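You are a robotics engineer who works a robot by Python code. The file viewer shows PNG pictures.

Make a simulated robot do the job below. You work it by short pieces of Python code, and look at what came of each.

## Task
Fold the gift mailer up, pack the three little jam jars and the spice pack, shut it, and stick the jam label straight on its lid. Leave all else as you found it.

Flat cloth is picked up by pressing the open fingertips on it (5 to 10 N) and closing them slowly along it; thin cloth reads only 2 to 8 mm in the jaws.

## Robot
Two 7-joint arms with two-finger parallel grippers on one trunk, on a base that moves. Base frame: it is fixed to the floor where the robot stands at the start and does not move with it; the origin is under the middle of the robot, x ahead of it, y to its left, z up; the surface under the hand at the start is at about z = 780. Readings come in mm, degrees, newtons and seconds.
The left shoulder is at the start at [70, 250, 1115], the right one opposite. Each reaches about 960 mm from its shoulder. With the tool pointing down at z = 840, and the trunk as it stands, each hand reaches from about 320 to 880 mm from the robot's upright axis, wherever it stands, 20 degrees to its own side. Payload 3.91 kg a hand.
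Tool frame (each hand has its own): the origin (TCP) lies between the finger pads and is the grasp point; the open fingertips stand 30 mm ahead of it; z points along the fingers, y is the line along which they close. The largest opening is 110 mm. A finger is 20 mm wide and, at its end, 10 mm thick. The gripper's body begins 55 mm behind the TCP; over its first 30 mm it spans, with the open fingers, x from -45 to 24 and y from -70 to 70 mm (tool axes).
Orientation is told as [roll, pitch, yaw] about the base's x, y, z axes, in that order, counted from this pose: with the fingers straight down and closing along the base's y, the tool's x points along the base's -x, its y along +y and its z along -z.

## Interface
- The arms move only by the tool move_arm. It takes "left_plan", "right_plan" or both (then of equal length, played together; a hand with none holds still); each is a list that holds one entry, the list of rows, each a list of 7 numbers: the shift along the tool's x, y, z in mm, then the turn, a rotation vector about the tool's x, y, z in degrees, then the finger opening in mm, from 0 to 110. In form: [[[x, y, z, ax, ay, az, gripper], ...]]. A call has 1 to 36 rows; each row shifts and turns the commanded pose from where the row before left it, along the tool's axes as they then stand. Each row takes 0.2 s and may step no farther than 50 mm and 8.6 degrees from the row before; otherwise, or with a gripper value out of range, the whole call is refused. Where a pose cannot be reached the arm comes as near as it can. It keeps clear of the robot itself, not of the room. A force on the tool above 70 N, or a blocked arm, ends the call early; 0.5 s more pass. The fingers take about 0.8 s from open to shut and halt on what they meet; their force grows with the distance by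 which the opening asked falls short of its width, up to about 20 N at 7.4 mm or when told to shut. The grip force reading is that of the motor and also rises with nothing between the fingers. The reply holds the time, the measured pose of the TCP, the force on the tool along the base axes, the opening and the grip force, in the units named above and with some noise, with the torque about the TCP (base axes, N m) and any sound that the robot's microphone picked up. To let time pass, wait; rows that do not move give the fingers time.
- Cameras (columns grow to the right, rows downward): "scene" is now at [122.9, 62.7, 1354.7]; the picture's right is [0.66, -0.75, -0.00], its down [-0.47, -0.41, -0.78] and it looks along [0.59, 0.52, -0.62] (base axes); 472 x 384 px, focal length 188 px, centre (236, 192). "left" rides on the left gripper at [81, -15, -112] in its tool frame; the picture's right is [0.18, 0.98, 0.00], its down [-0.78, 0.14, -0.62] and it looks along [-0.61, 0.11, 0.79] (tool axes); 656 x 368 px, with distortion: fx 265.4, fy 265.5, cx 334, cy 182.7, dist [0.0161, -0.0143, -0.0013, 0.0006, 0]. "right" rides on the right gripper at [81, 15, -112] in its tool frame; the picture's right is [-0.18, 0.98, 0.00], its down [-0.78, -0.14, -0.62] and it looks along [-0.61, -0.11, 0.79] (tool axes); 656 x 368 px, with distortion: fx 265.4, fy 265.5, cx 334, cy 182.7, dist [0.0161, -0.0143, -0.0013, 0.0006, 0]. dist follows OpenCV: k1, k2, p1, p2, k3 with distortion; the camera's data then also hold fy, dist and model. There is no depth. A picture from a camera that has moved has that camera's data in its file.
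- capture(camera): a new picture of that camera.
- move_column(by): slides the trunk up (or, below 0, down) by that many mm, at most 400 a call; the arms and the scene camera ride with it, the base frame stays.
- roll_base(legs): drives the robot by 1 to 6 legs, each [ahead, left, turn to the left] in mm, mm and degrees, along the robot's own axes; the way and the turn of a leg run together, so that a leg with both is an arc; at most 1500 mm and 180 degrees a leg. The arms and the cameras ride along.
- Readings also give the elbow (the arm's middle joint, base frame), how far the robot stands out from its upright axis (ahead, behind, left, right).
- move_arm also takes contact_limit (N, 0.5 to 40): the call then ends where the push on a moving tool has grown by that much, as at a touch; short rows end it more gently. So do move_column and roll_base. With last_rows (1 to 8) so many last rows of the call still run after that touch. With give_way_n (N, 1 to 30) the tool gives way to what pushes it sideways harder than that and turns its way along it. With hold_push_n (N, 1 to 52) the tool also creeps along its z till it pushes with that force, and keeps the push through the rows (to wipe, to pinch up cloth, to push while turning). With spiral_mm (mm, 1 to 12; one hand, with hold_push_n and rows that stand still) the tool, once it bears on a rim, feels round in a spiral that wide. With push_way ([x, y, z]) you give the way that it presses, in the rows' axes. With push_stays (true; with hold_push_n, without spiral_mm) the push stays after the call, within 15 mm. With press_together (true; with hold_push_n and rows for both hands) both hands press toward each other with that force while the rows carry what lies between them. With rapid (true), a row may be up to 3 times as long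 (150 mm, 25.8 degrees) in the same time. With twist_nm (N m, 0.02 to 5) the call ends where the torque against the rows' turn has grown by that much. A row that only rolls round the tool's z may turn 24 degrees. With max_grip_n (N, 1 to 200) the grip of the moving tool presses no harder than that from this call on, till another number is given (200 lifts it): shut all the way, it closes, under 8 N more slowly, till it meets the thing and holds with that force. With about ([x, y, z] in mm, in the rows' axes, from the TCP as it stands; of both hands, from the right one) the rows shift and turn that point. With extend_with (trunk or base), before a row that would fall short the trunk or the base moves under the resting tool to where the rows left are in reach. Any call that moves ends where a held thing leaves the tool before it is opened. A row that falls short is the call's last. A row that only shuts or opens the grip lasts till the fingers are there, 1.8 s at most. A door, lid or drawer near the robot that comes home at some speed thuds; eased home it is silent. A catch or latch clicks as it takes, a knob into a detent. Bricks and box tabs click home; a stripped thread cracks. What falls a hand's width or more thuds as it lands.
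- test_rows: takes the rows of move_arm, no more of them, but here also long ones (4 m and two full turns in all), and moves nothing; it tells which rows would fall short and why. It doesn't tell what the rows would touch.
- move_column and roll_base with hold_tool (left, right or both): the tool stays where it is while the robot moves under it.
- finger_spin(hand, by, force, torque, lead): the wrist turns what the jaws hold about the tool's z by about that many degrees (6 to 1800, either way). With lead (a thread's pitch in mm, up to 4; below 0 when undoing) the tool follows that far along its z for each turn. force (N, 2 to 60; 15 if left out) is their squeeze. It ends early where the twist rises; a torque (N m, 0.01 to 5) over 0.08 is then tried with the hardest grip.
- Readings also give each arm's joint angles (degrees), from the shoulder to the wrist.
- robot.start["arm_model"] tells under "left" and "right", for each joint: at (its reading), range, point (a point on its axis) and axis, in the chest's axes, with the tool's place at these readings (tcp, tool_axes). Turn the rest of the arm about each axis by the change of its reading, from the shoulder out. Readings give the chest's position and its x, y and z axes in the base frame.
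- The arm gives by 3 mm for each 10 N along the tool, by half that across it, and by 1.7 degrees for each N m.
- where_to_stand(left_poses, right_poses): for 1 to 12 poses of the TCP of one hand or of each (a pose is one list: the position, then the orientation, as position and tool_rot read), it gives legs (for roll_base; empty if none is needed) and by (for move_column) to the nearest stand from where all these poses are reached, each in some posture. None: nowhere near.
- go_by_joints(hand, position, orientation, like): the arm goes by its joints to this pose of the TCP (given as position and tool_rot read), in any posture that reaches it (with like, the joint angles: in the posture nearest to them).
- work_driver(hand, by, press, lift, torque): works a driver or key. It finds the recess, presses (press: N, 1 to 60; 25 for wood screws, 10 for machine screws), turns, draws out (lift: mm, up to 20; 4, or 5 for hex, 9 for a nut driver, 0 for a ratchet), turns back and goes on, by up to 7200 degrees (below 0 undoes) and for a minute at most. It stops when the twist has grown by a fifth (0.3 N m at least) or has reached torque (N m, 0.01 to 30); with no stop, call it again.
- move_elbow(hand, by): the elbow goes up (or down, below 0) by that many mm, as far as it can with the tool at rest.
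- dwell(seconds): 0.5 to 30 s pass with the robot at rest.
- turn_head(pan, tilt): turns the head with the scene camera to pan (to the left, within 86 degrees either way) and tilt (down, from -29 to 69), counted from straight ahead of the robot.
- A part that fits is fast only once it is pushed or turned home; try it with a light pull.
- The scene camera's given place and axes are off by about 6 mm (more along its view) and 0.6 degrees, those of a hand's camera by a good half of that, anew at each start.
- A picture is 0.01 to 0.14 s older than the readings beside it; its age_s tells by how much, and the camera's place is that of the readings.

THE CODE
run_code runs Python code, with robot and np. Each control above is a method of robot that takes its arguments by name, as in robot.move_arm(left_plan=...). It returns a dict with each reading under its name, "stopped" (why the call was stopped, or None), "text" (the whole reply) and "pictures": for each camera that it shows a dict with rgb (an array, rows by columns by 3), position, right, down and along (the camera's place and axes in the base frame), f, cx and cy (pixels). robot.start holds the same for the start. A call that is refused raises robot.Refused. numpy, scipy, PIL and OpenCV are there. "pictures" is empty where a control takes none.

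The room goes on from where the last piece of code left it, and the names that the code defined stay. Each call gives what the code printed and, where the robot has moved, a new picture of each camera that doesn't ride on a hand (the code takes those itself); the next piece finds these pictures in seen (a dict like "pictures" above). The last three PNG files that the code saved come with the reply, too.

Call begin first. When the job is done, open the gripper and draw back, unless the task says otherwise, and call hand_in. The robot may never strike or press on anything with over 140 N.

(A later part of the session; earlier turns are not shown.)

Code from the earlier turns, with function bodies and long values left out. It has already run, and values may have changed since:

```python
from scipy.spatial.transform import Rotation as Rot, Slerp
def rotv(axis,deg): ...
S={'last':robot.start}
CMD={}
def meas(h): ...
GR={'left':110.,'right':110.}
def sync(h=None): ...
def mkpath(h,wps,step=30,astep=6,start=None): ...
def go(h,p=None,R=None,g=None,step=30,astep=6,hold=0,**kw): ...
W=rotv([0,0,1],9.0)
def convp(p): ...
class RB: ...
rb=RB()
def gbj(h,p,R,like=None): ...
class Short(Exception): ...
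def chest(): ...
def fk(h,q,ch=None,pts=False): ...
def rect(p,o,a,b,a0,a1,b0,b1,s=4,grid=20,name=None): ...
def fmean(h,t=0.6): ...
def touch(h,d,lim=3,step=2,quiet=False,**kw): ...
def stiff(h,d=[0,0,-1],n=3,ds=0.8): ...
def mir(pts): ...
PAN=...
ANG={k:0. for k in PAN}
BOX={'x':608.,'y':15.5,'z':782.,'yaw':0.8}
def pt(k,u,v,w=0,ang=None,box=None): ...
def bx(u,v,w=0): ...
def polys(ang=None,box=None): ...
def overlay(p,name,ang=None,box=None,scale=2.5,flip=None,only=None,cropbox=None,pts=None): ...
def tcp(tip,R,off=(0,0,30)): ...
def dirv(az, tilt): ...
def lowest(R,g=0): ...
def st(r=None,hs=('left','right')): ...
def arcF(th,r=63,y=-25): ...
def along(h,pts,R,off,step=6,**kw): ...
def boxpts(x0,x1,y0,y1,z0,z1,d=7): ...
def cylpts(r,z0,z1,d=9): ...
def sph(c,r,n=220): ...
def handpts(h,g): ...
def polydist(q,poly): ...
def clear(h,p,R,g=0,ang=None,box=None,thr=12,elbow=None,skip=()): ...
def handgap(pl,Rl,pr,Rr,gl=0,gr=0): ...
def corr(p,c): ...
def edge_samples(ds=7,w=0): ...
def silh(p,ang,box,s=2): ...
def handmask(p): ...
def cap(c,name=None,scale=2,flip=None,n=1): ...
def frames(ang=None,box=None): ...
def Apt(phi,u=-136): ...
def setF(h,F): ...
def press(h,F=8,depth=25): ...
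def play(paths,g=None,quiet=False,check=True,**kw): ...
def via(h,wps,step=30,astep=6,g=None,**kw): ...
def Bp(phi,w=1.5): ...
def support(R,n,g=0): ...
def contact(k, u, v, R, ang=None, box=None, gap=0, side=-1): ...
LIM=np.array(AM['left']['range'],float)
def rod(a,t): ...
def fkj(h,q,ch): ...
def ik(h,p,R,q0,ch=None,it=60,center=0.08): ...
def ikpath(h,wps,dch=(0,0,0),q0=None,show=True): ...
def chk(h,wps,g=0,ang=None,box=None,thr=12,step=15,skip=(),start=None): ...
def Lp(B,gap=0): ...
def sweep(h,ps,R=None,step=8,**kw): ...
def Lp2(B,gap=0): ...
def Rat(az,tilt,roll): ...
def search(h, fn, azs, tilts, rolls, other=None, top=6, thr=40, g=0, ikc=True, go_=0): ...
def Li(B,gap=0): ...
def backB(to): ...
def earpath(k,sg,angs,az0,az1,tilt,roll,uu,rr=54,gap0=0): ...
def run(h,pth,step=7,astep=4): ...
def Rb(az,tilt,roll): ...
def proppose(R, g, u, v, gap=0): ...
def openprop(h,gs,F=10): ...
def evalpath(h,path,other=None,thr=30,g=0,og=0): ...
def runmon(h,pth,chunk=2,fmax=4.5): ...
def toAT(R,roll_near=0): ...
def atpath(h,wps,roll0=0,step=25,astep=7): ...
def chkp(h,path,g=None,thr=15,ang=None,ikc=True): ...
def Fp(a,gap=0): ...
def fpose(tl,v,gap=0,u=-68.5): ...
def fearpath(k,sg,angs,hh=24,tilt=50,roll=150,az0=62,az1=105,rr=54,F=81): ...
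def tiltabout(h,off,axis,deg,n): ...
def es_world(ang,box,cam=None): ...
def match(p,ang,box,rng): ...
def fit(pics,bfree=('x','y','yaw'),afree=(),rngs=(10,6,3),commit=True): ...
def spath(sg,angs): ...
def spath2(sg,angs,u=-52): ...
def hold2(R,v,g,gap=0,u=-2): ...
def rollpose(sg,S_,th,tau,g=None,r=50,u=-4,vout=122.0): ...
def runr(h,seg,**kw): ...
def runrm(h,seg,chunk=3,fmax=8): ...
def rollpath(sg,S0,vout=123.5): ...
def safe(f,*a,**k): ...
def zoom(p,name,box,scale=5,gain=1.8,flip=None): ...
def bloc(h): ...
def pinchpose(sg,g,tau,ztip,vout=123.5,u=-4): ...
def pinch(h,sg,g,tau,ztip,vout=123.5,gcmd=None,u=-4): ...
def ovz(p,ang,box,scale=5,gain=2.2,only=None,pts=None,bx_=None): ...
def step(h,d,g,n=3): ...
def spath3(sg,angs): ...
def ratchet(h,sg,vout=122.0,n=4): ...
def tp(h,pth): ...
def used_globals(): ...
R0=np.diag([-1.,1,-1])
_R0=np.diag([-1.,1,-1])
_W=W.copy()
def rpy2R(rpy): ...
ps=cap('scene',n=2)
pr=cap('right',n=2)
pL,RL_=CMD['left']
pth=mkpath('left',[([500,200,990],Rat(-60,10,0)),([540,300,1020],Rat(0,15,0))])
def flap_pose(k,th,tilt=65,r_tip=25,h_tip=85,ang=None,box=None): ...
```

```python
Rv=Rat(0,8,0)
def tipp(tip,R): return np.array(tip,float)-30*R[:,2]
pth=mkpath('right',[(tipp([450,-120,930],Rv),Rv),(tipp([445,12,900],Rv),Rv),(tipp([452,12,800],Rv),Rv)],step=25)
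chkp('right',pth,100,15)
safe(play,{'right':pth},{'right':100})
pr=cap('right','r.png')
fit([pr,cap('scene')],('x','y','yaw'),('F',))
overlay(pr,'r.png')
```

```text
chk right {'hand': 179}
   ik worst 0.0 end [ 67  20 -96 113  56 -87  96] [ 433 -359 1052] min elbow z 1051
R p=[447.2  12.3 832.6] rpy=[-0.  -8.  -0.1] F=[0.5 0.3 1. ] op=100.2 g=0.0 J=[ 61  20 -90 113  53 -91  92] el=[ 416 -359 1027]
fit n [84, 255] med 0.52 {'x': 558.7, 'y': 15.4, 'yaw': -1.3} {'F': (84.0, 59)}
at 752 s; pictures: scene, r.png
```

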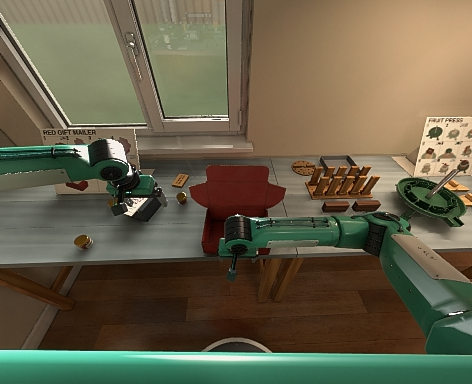

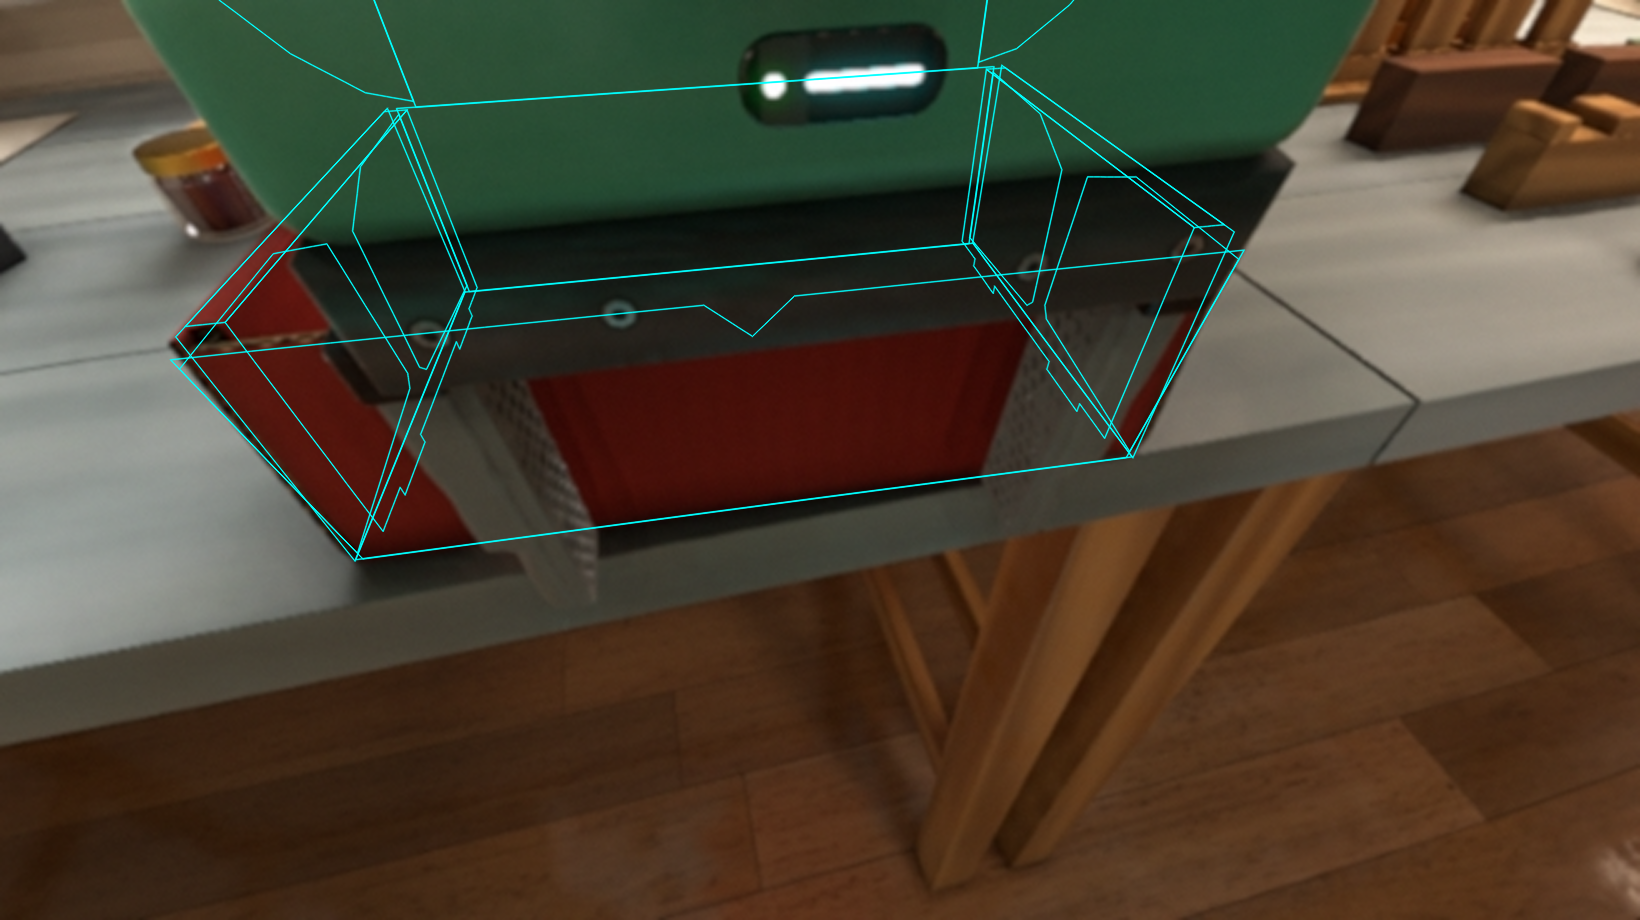

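```python
safe(go,'right',tipp([503,12,800],Rv),step=4,contact_limit=6)
safe(go,'right',tipp([470,12,800],Rv),step=15)
safe(go,'right',tipp([450,0,900],Rat(0,12,0)),Rat(0,12,0),step=25)
BOX.update(x=591,yaw=0);ANG['F']=87
pr=cap('right',n=2);pl=cap('left',n=2);ps=cap('scene',n=2)
fit([pr,pl,ps],('x','y','yaw'),('F','B','lid'))
overlay(pr,'r.png');overlay(pl,'l.png')
```

```text
R p=[498.7  11.7 832. ] rpy=[-0.  -7.8 -0.1] F=[-0.3 -0.6  0.4] op=100.2 g=0.1 J=[ 63  20 -88 106  55 -89  86] el=[ 421 -359 1037]
R p=[463.5  10.4 831.6] rpy=[ 0.  -8.  -0.2] F=[0.6 0.1 0.6] op=100.2 g=0.1 J=[ 62  20 -90 111  54 -90  90] el=[ 420 -360 1030]
R p=[444.   -1.1 932.1] rpy=[ -0.1 -11.6  -0.1] F=[-0.7 -0.6 -0.2] op=100.2 g=0.1 J=[  68   22  -84  122   60 -100   96] el=[ 434 -369 1069]
fit n [111, 66, 237] med 0.62 {'x': 590.3, 'y': 17.4, 'yaw': -0.4} {'F': (85.0, 58), 'B': (84.4, 13), 'lid': (6.8, 7)}
at 758 s; pictures: scene, r.png, l.png
```

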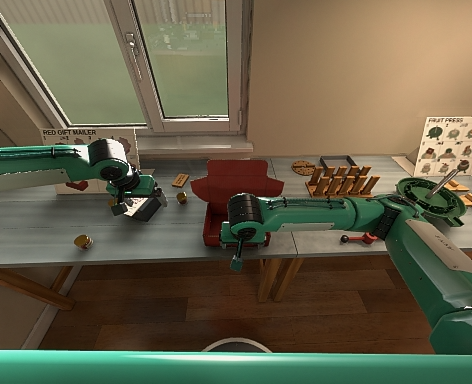

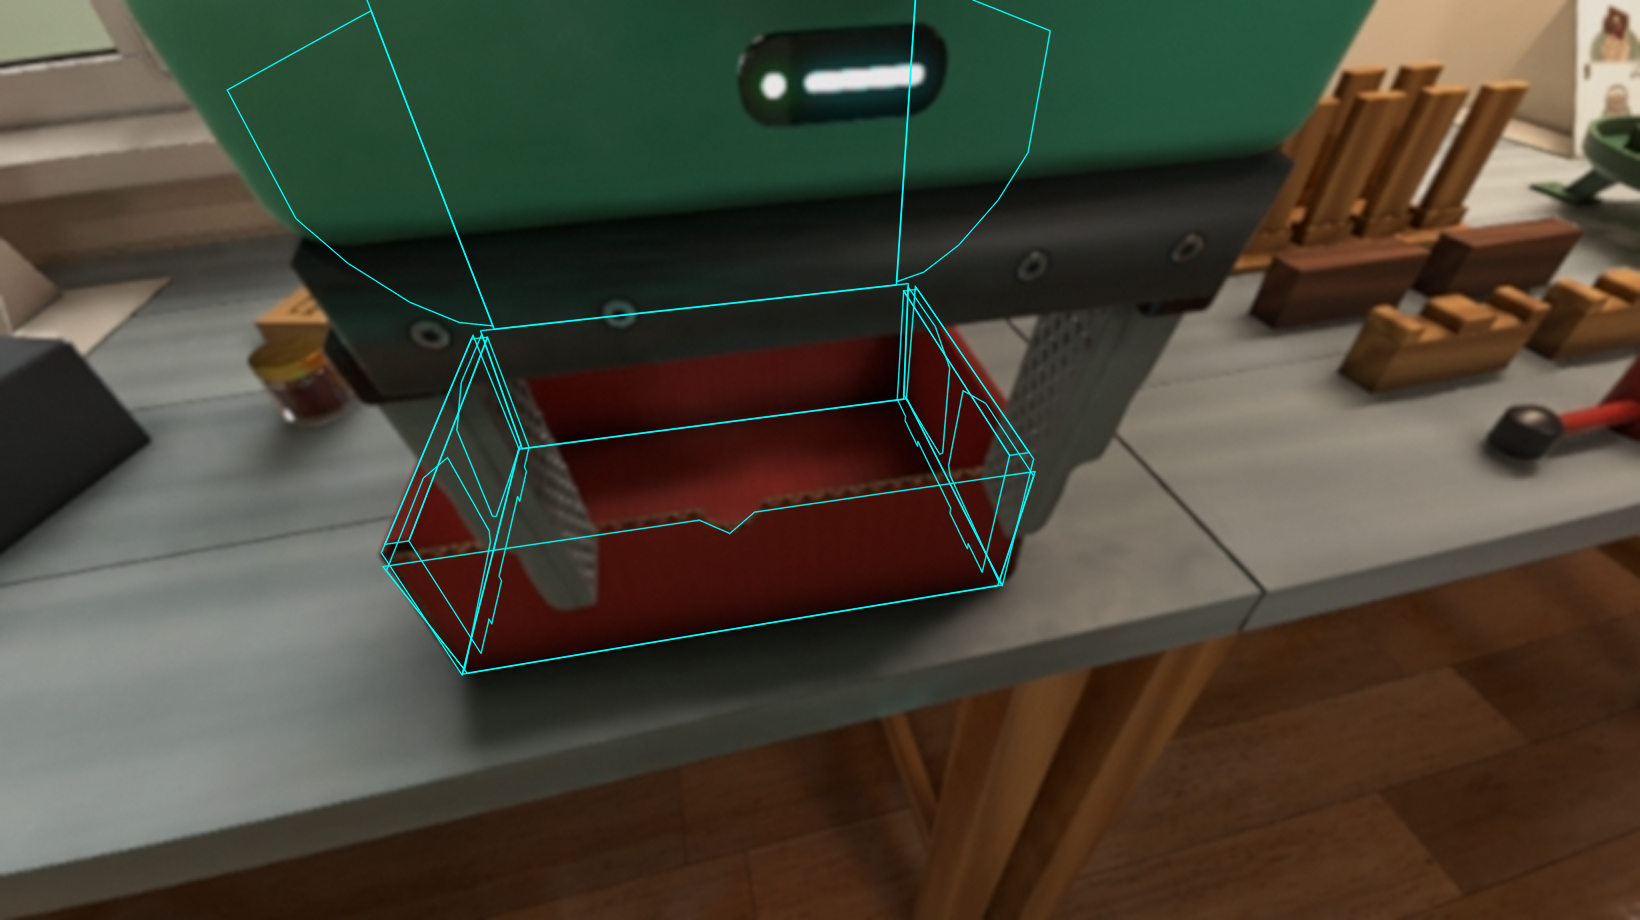

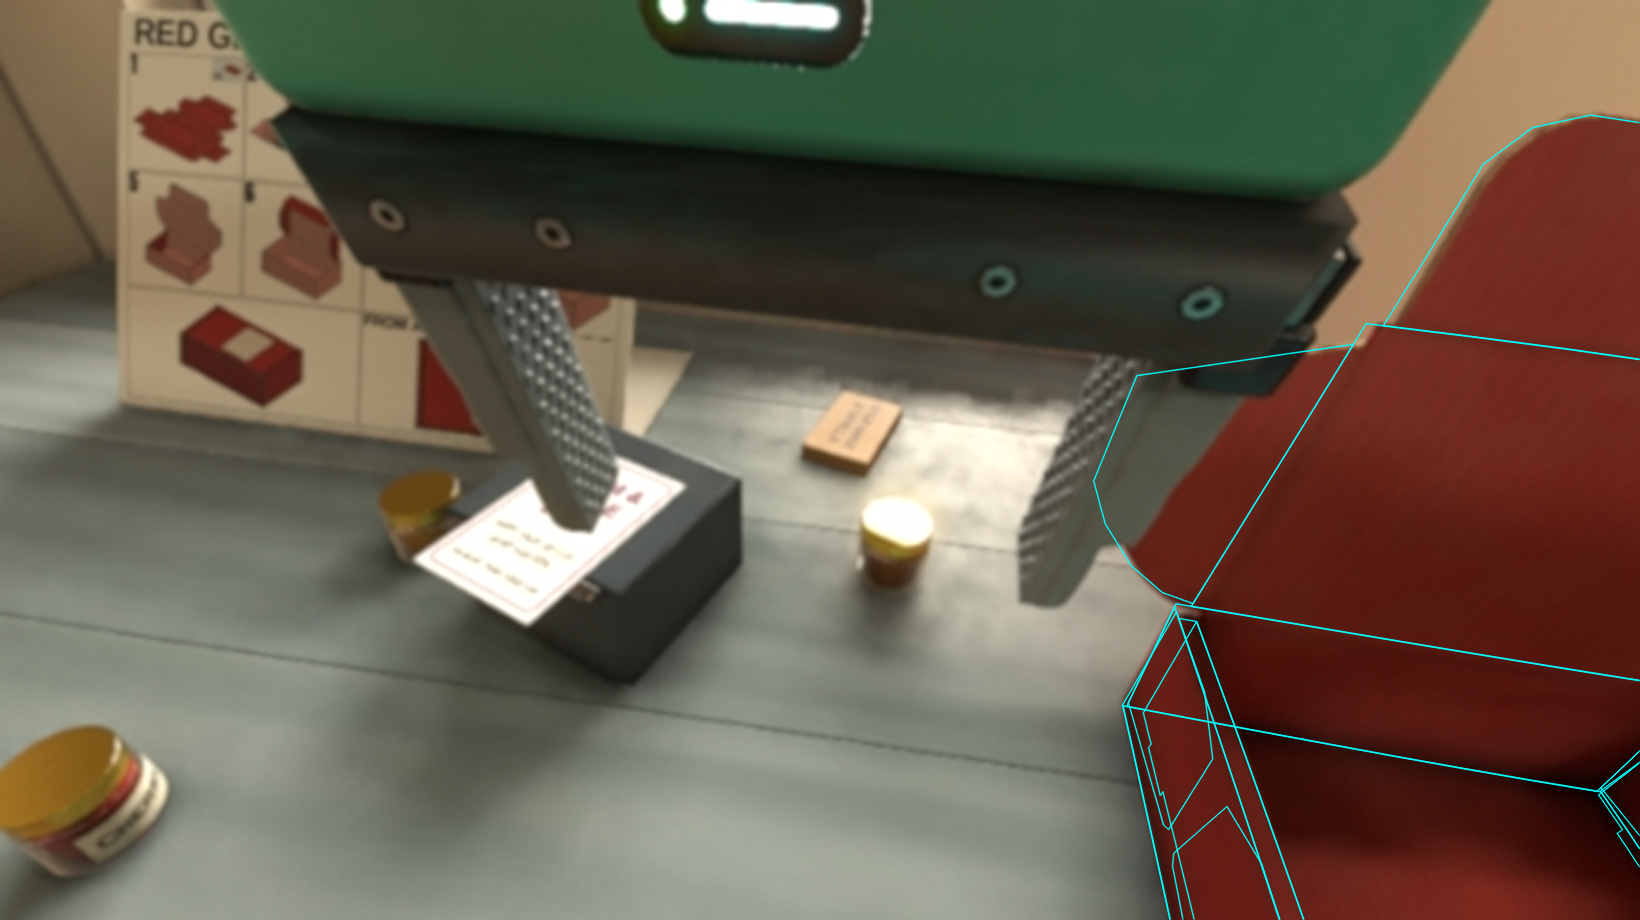

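```python
ANG.update(B=87.5,lid=2.5,F=87);BOX['y']=15
RhR=Rb(90,12,0)
pthR=mkpath('right',[([480,-130,990],Rat(45,10,0)),(tipp(bx(-18,-150,150),RhR),RhR)],step=25)
chkp('right',pthR,70,20)
pF,RF,_=flap_pose('DL',0,70)
pthL=atpath('left',[([600,320,1030],(-50,45,0)),(pF-80*RF[:,2],toAT(RF,0))],roll0=0)
chkp('left',pthL,40,20)
print(toAT(RF,0),pF)
```

```text
chk right {'hand': 205}
   ik worst 0.0 end [ 80  44 -87 107  88 -78 -27] [ 380 -502 1159] min elbow z 1089
chk left {'hand': 200}
   ik worst 0.0 end [ 65  51 -74  76 147 -66 -89] [ 326  559 1101] min elbow z 1101
(np.float64(-90.36304454144697), np.float64(70.0), np.float64(9.71591581224209e-16)) [671.2 178.2 952.2]
at 758 s; pictures: none, as the robot has not moved
```

```python
safe(play,{'left':pthL,'right':pthR},{'left':50,'right':70})
pr=cap('right',n=2);pl=cap('left',n=2);ps=cap('scene',n=2)
fit([pr,pl,ps],('x','y','yaw'),('F','B','lid','DL','T'))
overlay(pr,'r.png');overlay(pl,'l.png')
```

```text
L p=[671.5 253.5 979.2] rpy=[  0.7 -70.2 -91.1] F=[-0.7 -0.3 -0.3] op=49.8 g=0.0 J=[ 67  52 -78  76 150 -65 -92] el=[ 326  563 1112]
R p=[ 571.  -143.8  965.1] rpy=[  0.1 -11.9  89.6] F=[-0.5  0.2  0.4] op=70.1 g=0.1 J=[ 76  44 -80 107  85 -82 -28] el=[ 376 -501 1137]
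  !! dev right [-0.3 -2.7  4.3] 0.1
fit n [119, 233, 327] med 0.6 {'x': 590.9, 'y': 12.3, 'yaw': -0.8} {'F': (87.5, 81), 'B': (88.5, 4), 'lid': (1.6, 49), 'DL': (2.6, 58), 'T': (0.9, 65)}
at 761 s; pictures: scene, r.png, l.png
```

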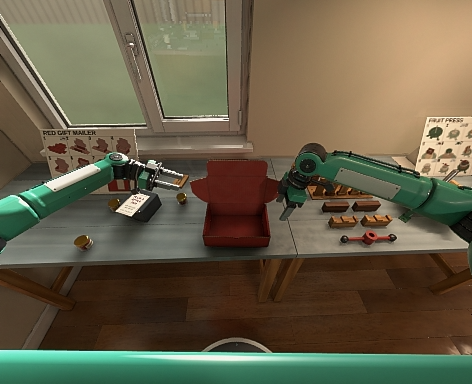

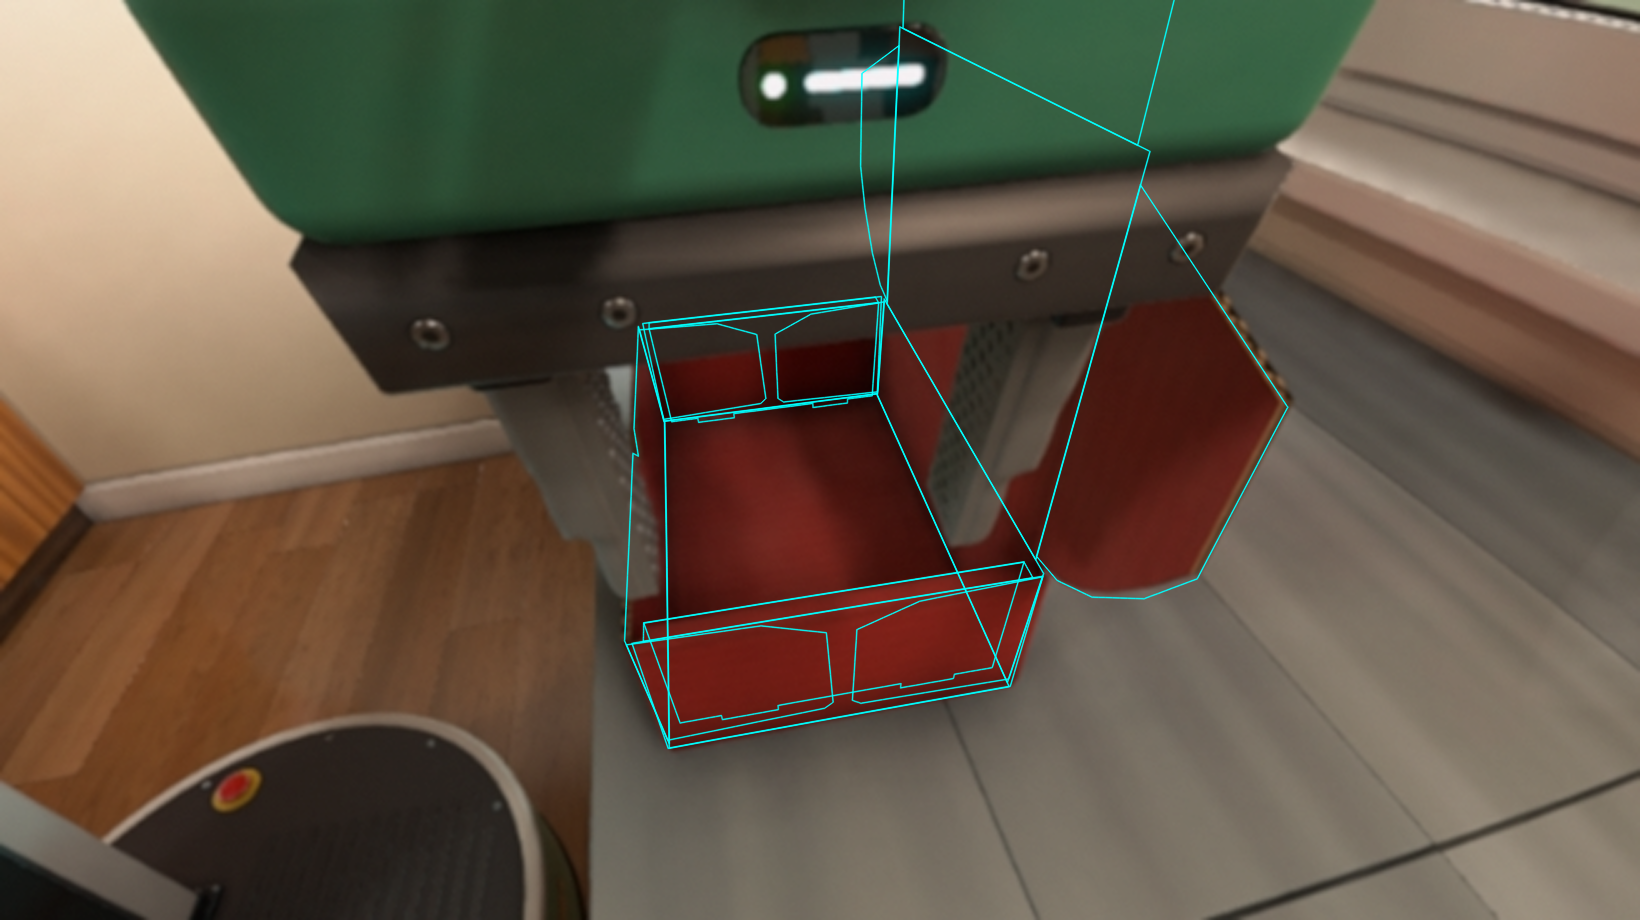

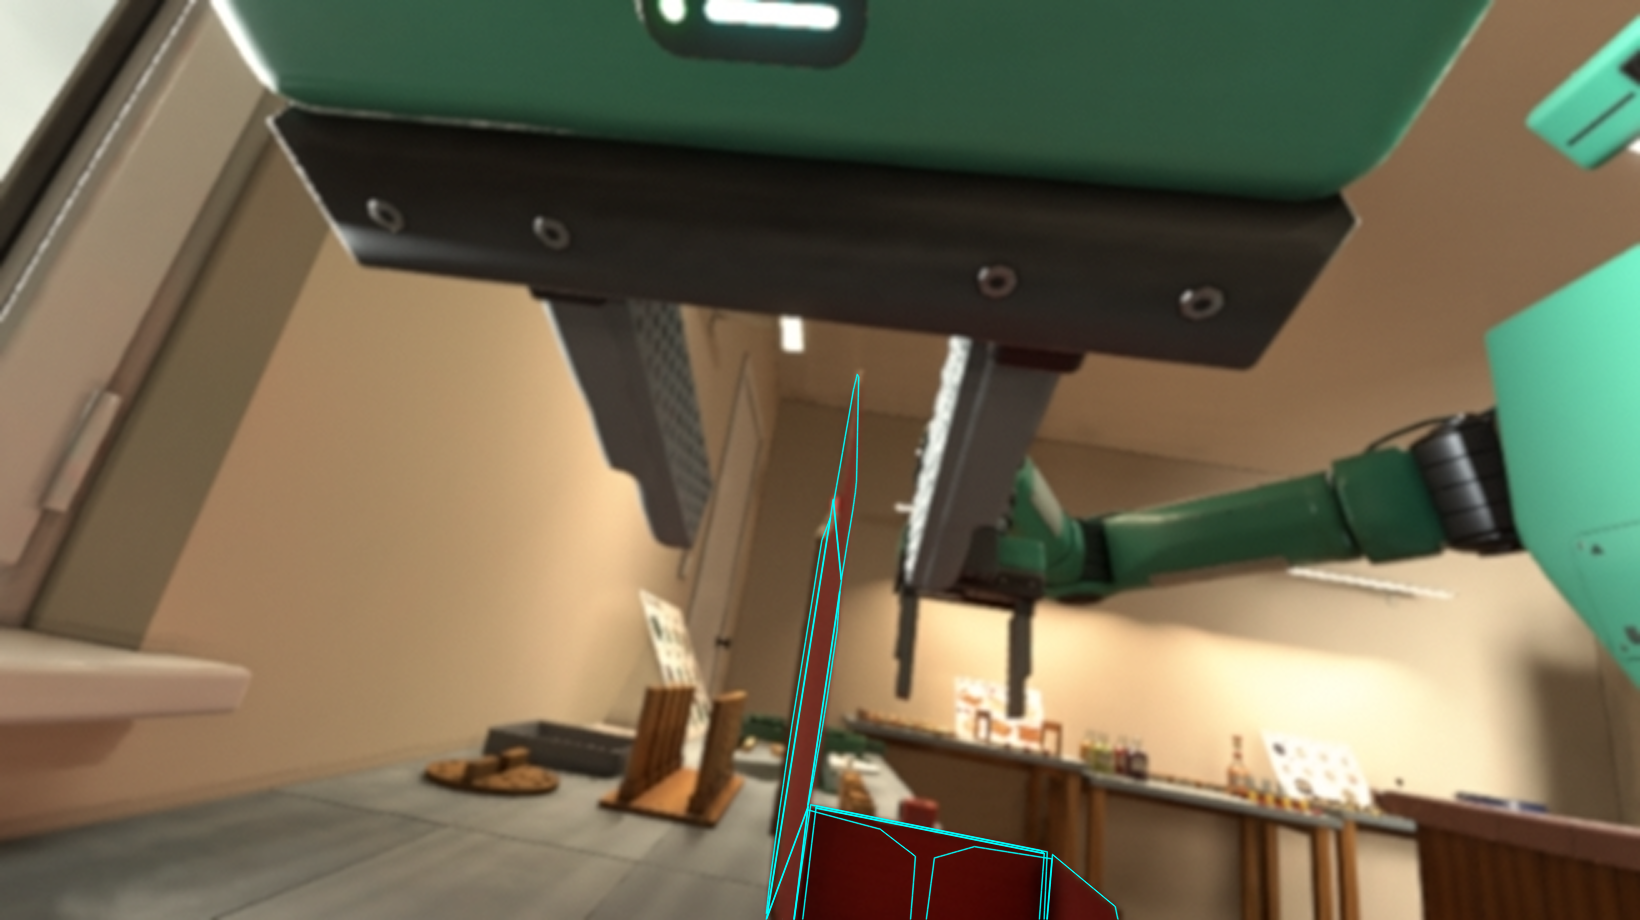

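```python
sync()
RhR=Rb(90,12,0)
safe(go,'right',tipp(bx(-18,-106.5,90),RhR),RhR,step=20)
z=press('right',14,depth=18)
pF,RF,_=flap_pose('DL',ANG['DL'],70)
safe(go,'left',pF-60*RF[:,2],RF,g=30,step=20)
safe(go,'left',pF,RF,step=10,contact_limit=4)
pl=cap('left');overlay(pl,'l.png');pr=cap('right','r.png')
```

```text
R p=[571.  -98.9 899.4] rpy=[  0.2 -12.3  88.9] F=[ 0.1  0.1 -1. ] op=70.1 g=0.0 J=[ 70  37 -83 103  79 -77 -25] el=[ 393 -469 1104]
STOPPED: stopped in row 6 (right hand): the force on the tool changed by as much as was asked; the 
surface z 858.9
hold right F [-1.5 -0.1 14. ] p [572.1 -98.6 889.6]
L p=[667.5 231.3 971.9] rpy=[  0.6 -69.6 -88.7] F=[-0.2 -0.2  0.3] op=30.1 g=0.1 J=[ 64  51 -75  79 147 -60 -88] el=[ 321  557 1099]
L p=[668.9 174.9 952.2] rpy=[  0.6 -69.6 -88.7] F=[ 0.1 -0.5  0.9] op=30.1 g=0.1 J=[ 61  46 -72  80 141 -56 -85] el=[ 337  533 1071]
at 772 s; pictures: scene, l.png, r.png
```

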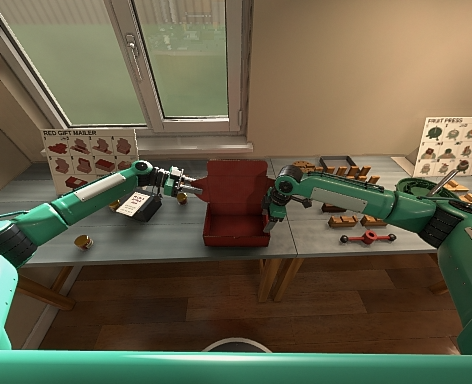

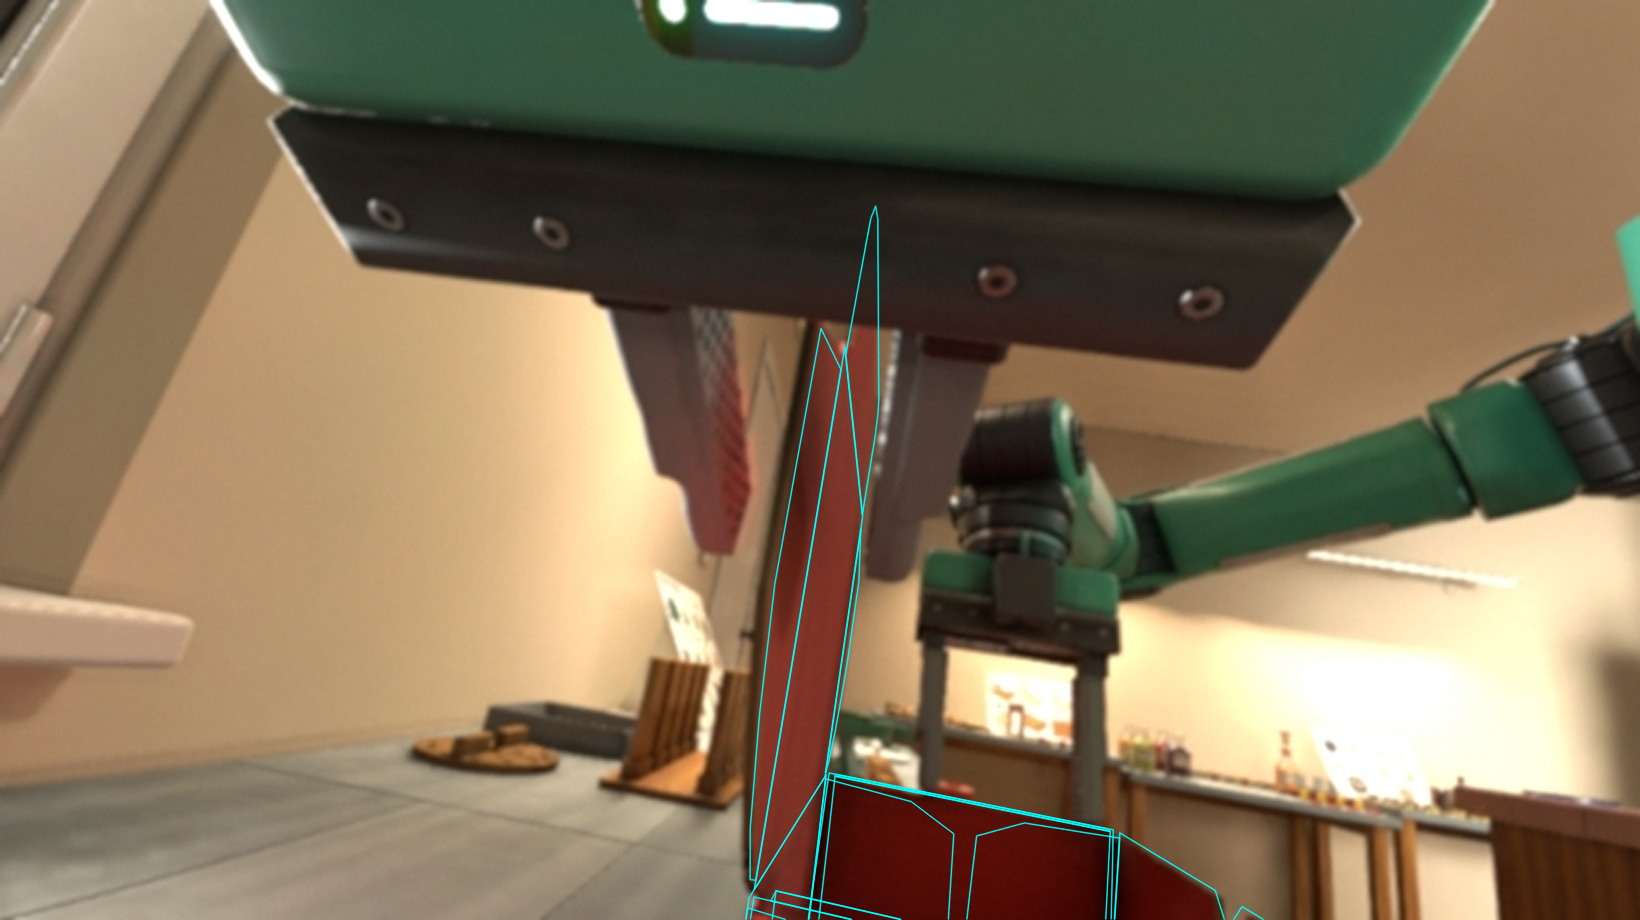

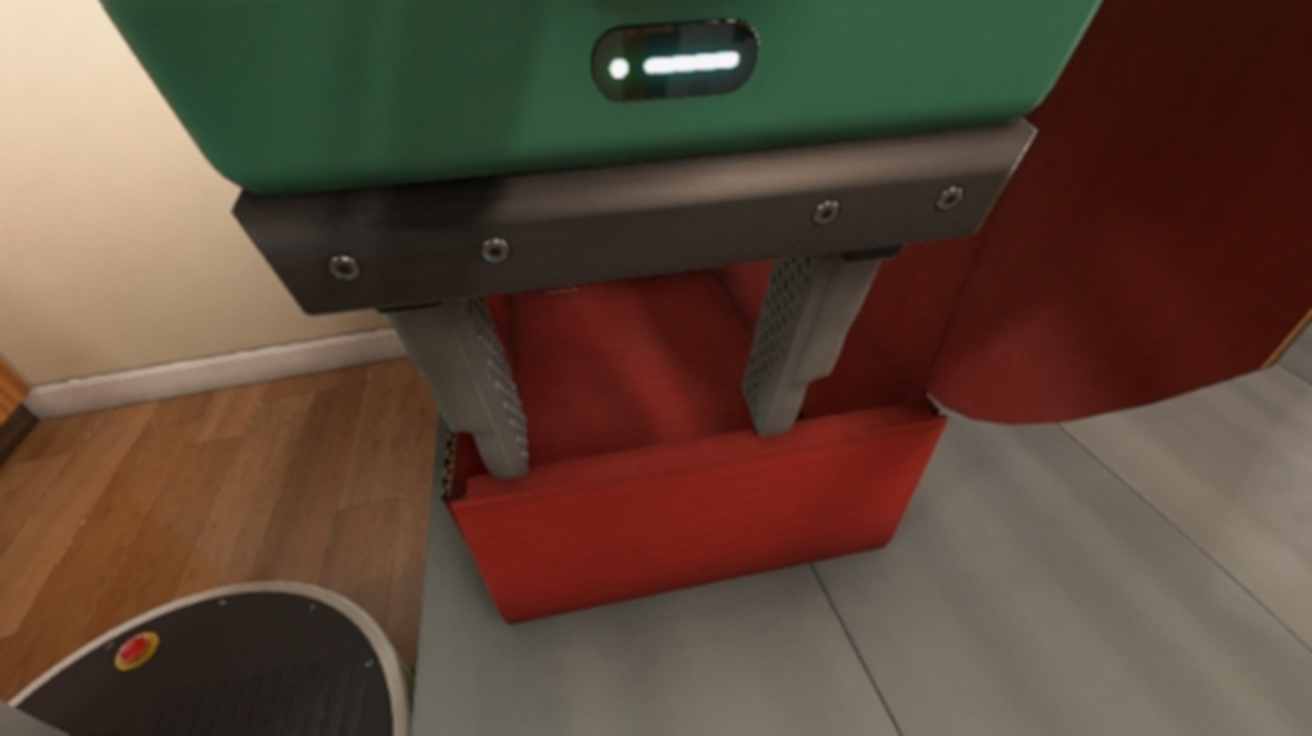

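```python
def tq(h):
    r=rb.dwell(seconds=0.5);k=[k for k in r if k.startswith(h) and 'torque' in k]
    return W.T@np.array(r[h+'_mean force']),W.T@np.array(r[k[0]])
safe(go,'left',pF,RF,g=5,hold=2,quiet=True)
print(tq('left'))
def foldflap(h,k,a0,a1,chunk=15,fmax=9,tilt=70,**kw):
    o='left' if h=='right' else 'right'
    ths=list(np.arange(a0,a1,chunk*np.sign(a1-a0)))[1:]+[a1];prev=a0
    for th in ths:
        n=max(1,int(np.ceil(abs(th-prev)/4)))
        pth=[flap_pose(k,t,tilt,**kw)[:2] for t in np.linspace(prev,th,n+1)[1:]]
        gp=handgap(*pth[-1],*meas(o),GR[h],GR[o]) if h=='left' else handgap(*meas(o),*pth[-1],GR[o],GR[h])
        assert gp>15,gp
        play({h:pth},quiet=True);prev=th
        f,m=tq(h);R_=CMD[h][1]
        print(round(th),'F tool',(R_.T@f).round(1),'Mz',round(m[2],3),'Mhinge',round(m[2]+np.cross((meas(h)[0]-pt('lid',237,110.5*(1 if k=='DL' else -1)))/1000,f)[2],3),'gap',gp,'J',np.round(S['last'][h+'_joint angles']).astype(int)[3:],'op',S['last'][h+'_opening'])
        if np.linalg.norm(f)>fmax: print('force');return th
    return a1
thL=safe(foldflap,'left','DL',ANG['DL'],90)
pl=cap('left');overlay(pl,'l.png',ang=dict(ANG,DL=88))
```

```text
Traceback (most recent call last):
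  File "code121", line 5, in <module>
    print(tq('left'))
          ~~^^^^^^^^
  File "code121", line 3, in tq
    return W.T@np.array(r[h+'_mean force']),W.T@np.array(r[k[0]])
                                                           ~^^^
IndexError: list index out of range
at 773 s; pictures: scene
```

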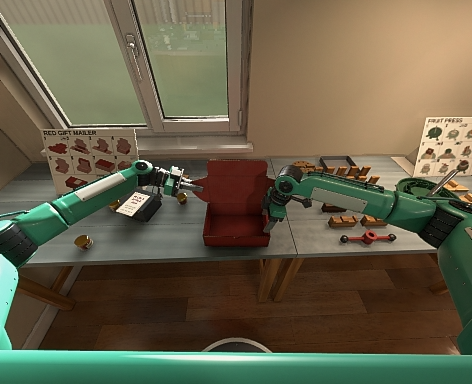

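```python
r=rb.dwell(seconds=0.5);print(list(r.keys()));print(r['text'])
```

```text
['stopped', 'text', 't', 'left_position', 'left_tool_rot', 'left_contact_force', 'left_mean force', 'left_moment', 'left_opening', 'left_grip_force', 'left_joint angles', 'left_elbow', 'right_position', 'right_tool_rot', 'right_contact_force', 'right_mean force', 'right_moment', 'right_opening', 'right_grip_force', 'right_joint angles', 'right_elbow', 'trunk travel left (down, up)', 'robot x, y, heading', 'stands out', 'chest position', 'chest axes', 'head pan, tilt', 'pictures', '_w']
t: 773.6
left_position: [634.2, 277.6, 952.0]
left_tool_rot: [0.5, -69.8, -79.6]
left_contact_force: [-0.2, 0.0, -0.1]
left_mean force: [0.0, 0.25, -0.05]
left_moment: [0.0, 0.0, 0.03]
left_opening: 5.9
left_grip_force: 0.1
left_joint angles: [60.8, 45.4, -72.0, 79.6, 141.0, -55.6, -84.8]
left_elbow: [253.5, 575.8, 1073.2]
right_position: [580.6, -8.1, 889.6]
right_tool_rot: [0.1, -12.4, 97.9]
right_contact_force: [-1.3, 0.1, 12.7]
right_mean force: [-1.45, -0.28, 13.96]
right_moment: [-0.08, 0.12, -0.02]
right_opening: 70.4
right_grip_force: 0.1
right_joint angles: [69.5, 37.1, -83.2, 102.3, 78.1, -76.6, -25.2]
right_elbow: [460.1, -402.4, 1095.9]
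trunk travel left (down, up): [-646.0, 294.0]
robot x, y, heading: [6.3, 8.0, 9.1]
stands out: [713.0, 290.0, 603.0, 548.0]
chest position: [12.3, 13.2, 1209.8]
chest axes: [[0.9876, 0.1569, -0.0029], [-0.1569, 0.9876, -0.0007], [0.0027, 0.0011, 1.0]]
head pan, tilt: [0.0, 44.9]
at 774 s; pictures: scene
```

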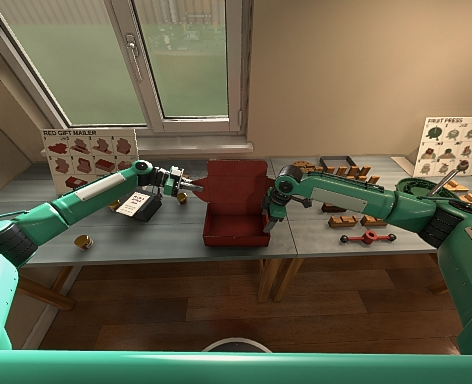

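```python
def tq(h):
    r=rb.dwell(seconds=0.5)
    return _W.T@np.array(r[h+'_mean force']),np.array(r[h+'_moment'])
def foldflap(h,k,a0,a1,chunk=15,fmax=9,tilt=70,**kw):
    o='left' if h=='right' else 'right'
    ths=list(np.arange(a0,a1,chunk*np.sign(a1-a0)))[1:]+[a1];prev=a0
    for th in ths:
        n=max(1,int(np.ceil(abs(th-prev)/4)))
        pth=[flap_pose(k,t,tilt,**kw)[:2] for t in np.linspace(prev,th,n+1)[1:]]
        gp=handgap(*pth[-1],*meas(o),GR[h],GR[o]) if h=='left' else handgap(*meas(o),*pth[-1],GR[o],GR[h])
        assert gp>15,gp
        play({h:pth},quiet=True);prev=th
        f,m=tq(h);R_=CMD[h][1]
        print(round(th),'F tool',(R_.T@f).round(1),'Mz',round(m[2],3),'Mhinge',round(m[2]+np.cross((meas(h)[0]-pt('lid',237,110.5*(1 if k=='DL' else -1)))/1000,f)[2],3),'gap',gp,'J',np.round(S['last'][h+'_joint angles']).astype(int)[3:],'op',S['last'][h+'_opening'])
        if np.linalg.norm(f)>fmax: print('force');return th
    return a1
thL=safe(foldflap,'left','DL',ANG['DL'],90)
pl=cap('left');overlay(pl,'l.png',ang=dict(ANG,DL=88))
```

```text
18 F tool [0.1 0.1 0.1] Mz -0.06 Mhinge -0.064 gap 214 J [ 93 137 -34 -75] op 5.6
33 F tool [-0.   0.4 -0.6] Mz -0.05 Mhinge -0.072 gap 208 J [104 125 -10 -55] op 5.7
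48 F tool [ 0.3  0.4 -0.5] Mz -0.02 Mhinge -0.039 gap 201 J [113 141  24 -52] op 5.3
63 F tool [-0.   1.4 -0.7] Mz -0.01 Mhinge -0.087 gap 188 J [118 160  47 -59] op 5.3
Short: left hand would fall short: row 3, 4 (row 3: joint 3, 5 at its end (1 is at the shoulder); short by 3.0 mm and 4.0 degrees; another posture of the arm reaches the last pose; with extend_with the robot looks for a place from which the rows are in reach)
at 782 s; pictures: scene, l.png
```

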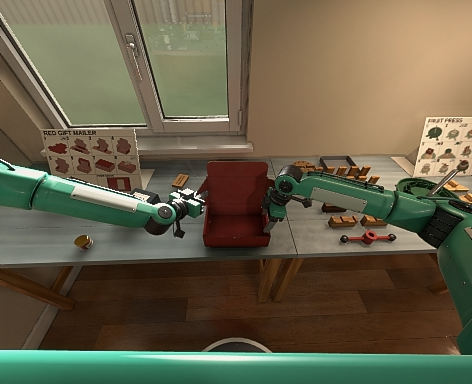

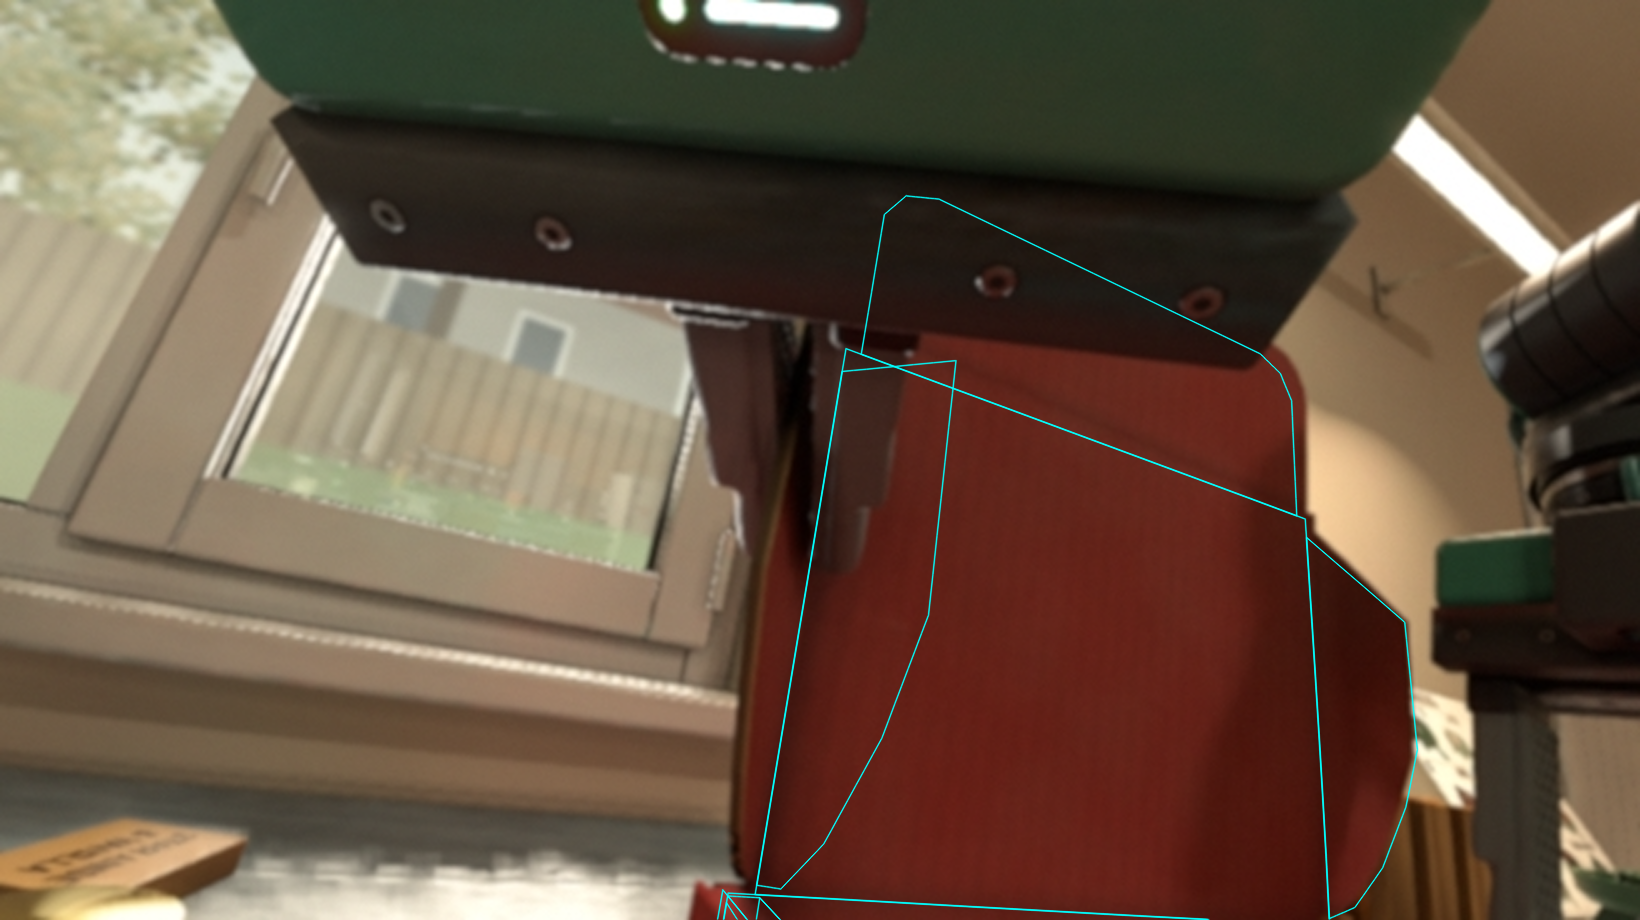

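```python
st()
for tilt,ht in ((70,85),(76,92),(80,100),(85,105)):
    pth=mkpath('left',[flap_pose('DL',63,tilt,h_tip=ht)[:2]],step=10,astep=4)+[flap_pose('DL',t,tilt,h_tip=ht)[:2] for t in np.arange(67,136,4)]
    print(tilt,ht,tp('left',pth)[:260], evalpath('left',[(*flap_pose('DL',t,tilt,h_tip=ht),) for t in (63,80,100,120,135)],meas('right'),thr=25,g=5,og=70))
```

```text
L p=[623.6 147.  952. ] rpy=[  0.3 -70.  -28.5] F=[1.  2.3 0.2] op=5.3 g=0.8 J=[  98   42 -133  118  160   47  -59] el=[ 387  514 1238]
R p=[572.5 -99.  889.4] rpy=[  0.1 -12.4  89.2] F=[-0.3 -1.1 12.9] op=70.1 g=0.0 J=[ 70  37 -83 102  78 -77 -26] el=[ 393 -465 1097]
70 85 left hand would fall short: row 4, 5, 6, 7, 8, 9, 10, 11, 12, 13, 14, 15, 16, 17, 18, 19 (row 4: joint 3, 5 at its end (1 is at the shoulder); short by 4.0 mm and 4.0 degrees; another posture of the arm reaches the last pose; with extend_with the robot looks f {'f+/lid': 16, 'f+/DL': 1, 'f-/lid': 5, 'f-/DL': 1, 'hand': 1}
76 92 every row is in reach {'f+/lid': 16, 'f+/DL': 1, 'f-/lid': 6, 'f-/DL': 1, 'hand': 2, 'cam/F': 22}
80 100 every row is in reach {'f+/lid': 17, 'f+/DL': 1, 'f-/lid': 6, 'f-/DL': 1, 'hand': 2, 'cam/F': 19}
85 105 every row is in reach {'f+/lid': 17, 'f+/DL': 1, 'f-/lid': 7, 'f-/DL': 1, 'hand': 2, 'cam/F': 9, 'cam/FEL': 22, 'cam/SL': 22, 'cam/PL': 25}
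at 782 s; pictures: scene
```

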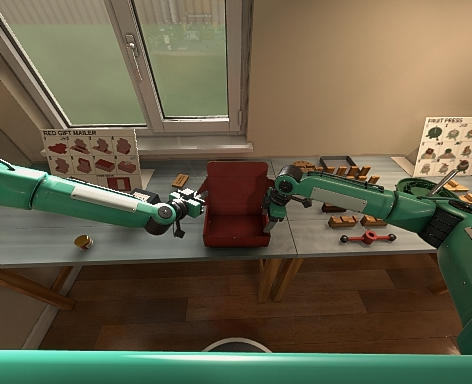

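```python
pR,RR0=CMD['right']
piv=pR+RR0@np.array([10,0,30.]);ax=rotv([0,0,1],BOX['yaw'])@np.array([1.,0,0])
pthR=[]
for a in np.linspace(0,26,10)[1:]:
    Q=rotv(ax,a);pthR.append((piv+Q@(pR-piv),Q@RR0))
print(toAT(pthR[-1][1],0),[handgap(*flap_pose('DL',t,80,h_tip=98)[:2],*pthR[-1],5,70) for t in (110,120,128,135)])
chkp('right',pthR,70,15)
safe(play,{'right':pthR},check=False)
setF('right',12)
safe(go,'left',*flap_pose('DL',63,80,h_tip=98)[:2],step=6,astep=3)
print(tq('left'))
thL=safe(foldflap,'left','DL',63,120,tilt=80,h_tip=98)
pl=cap('left');overlay(pl,'l.png',ang=dict(ANG,DL=116));pr=cap('right');overlay(pr,'r.png',ang=dict(ANG,DL=116))
```

```text
(np.float64(89.37638325891524), np.float64(38.400138346154236), np.float64(0.14276988103345314)) [114, 82, 60, 32]
chk right {'f+/FER': 3, 'f+/SR': 2, 'f+/PR': -1, 'f+/IR': 0, 'f-/BER': 5, 'f-/SR': 2, 'f-/PR': -1, 'f-/IR': 0, 'hand': 194}
   ik worst 0.0 end [ 58  46 -73 102  93 -58 -44] [ 330 -517 1059] min elbow z 1059
R p=[ 571.3 -114.4  887.1] rpy=[ -0.  -38.2  89.3] F=[-0.1 -1.  11.8] op=70.1 g=0.0 J=[ 58  46 -73 102  93 -58 -44] el=[ 328 -516 1061]
hold right F [-0.3 -0.4 12.3] p [ 571.3 -114.4  887.1]
L p=[622.6 147.3 959.6] rpy=[  2.2 -80.  -30.1] F=[0.6 1.4 0.5] op=5.4 g=1.0 J=[  90   45 -128  118  146   52  -56] el=[ 376  534 1201]
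(array([0.6, 1.1, 0. ]), array([ 0., -0., -0.]))
78 F tool [0.4 1.1 0.2] Mz -0.05 Mhinge -0.108 gap 195 J [120 158  72 -65] op 5.4
93 F tool [-0.4  2.4  0.5] Mz -0.01 Mhinge -0.143 gap 166 J [118 164  89 -75] op 5.5
108 F tool [-1.   3.2  0.9] Mz 0.05 Mhinge -0.123 gap 122 J [111 163 105 -81] op 5.3
120 F tool [-0.4  2.4  1.3] Mz 0.01 Mhinge -0.121 gap 85 J [104 160 114 -85] op 5.7
at 793 s; pictures: scene, l.png, r.png
```

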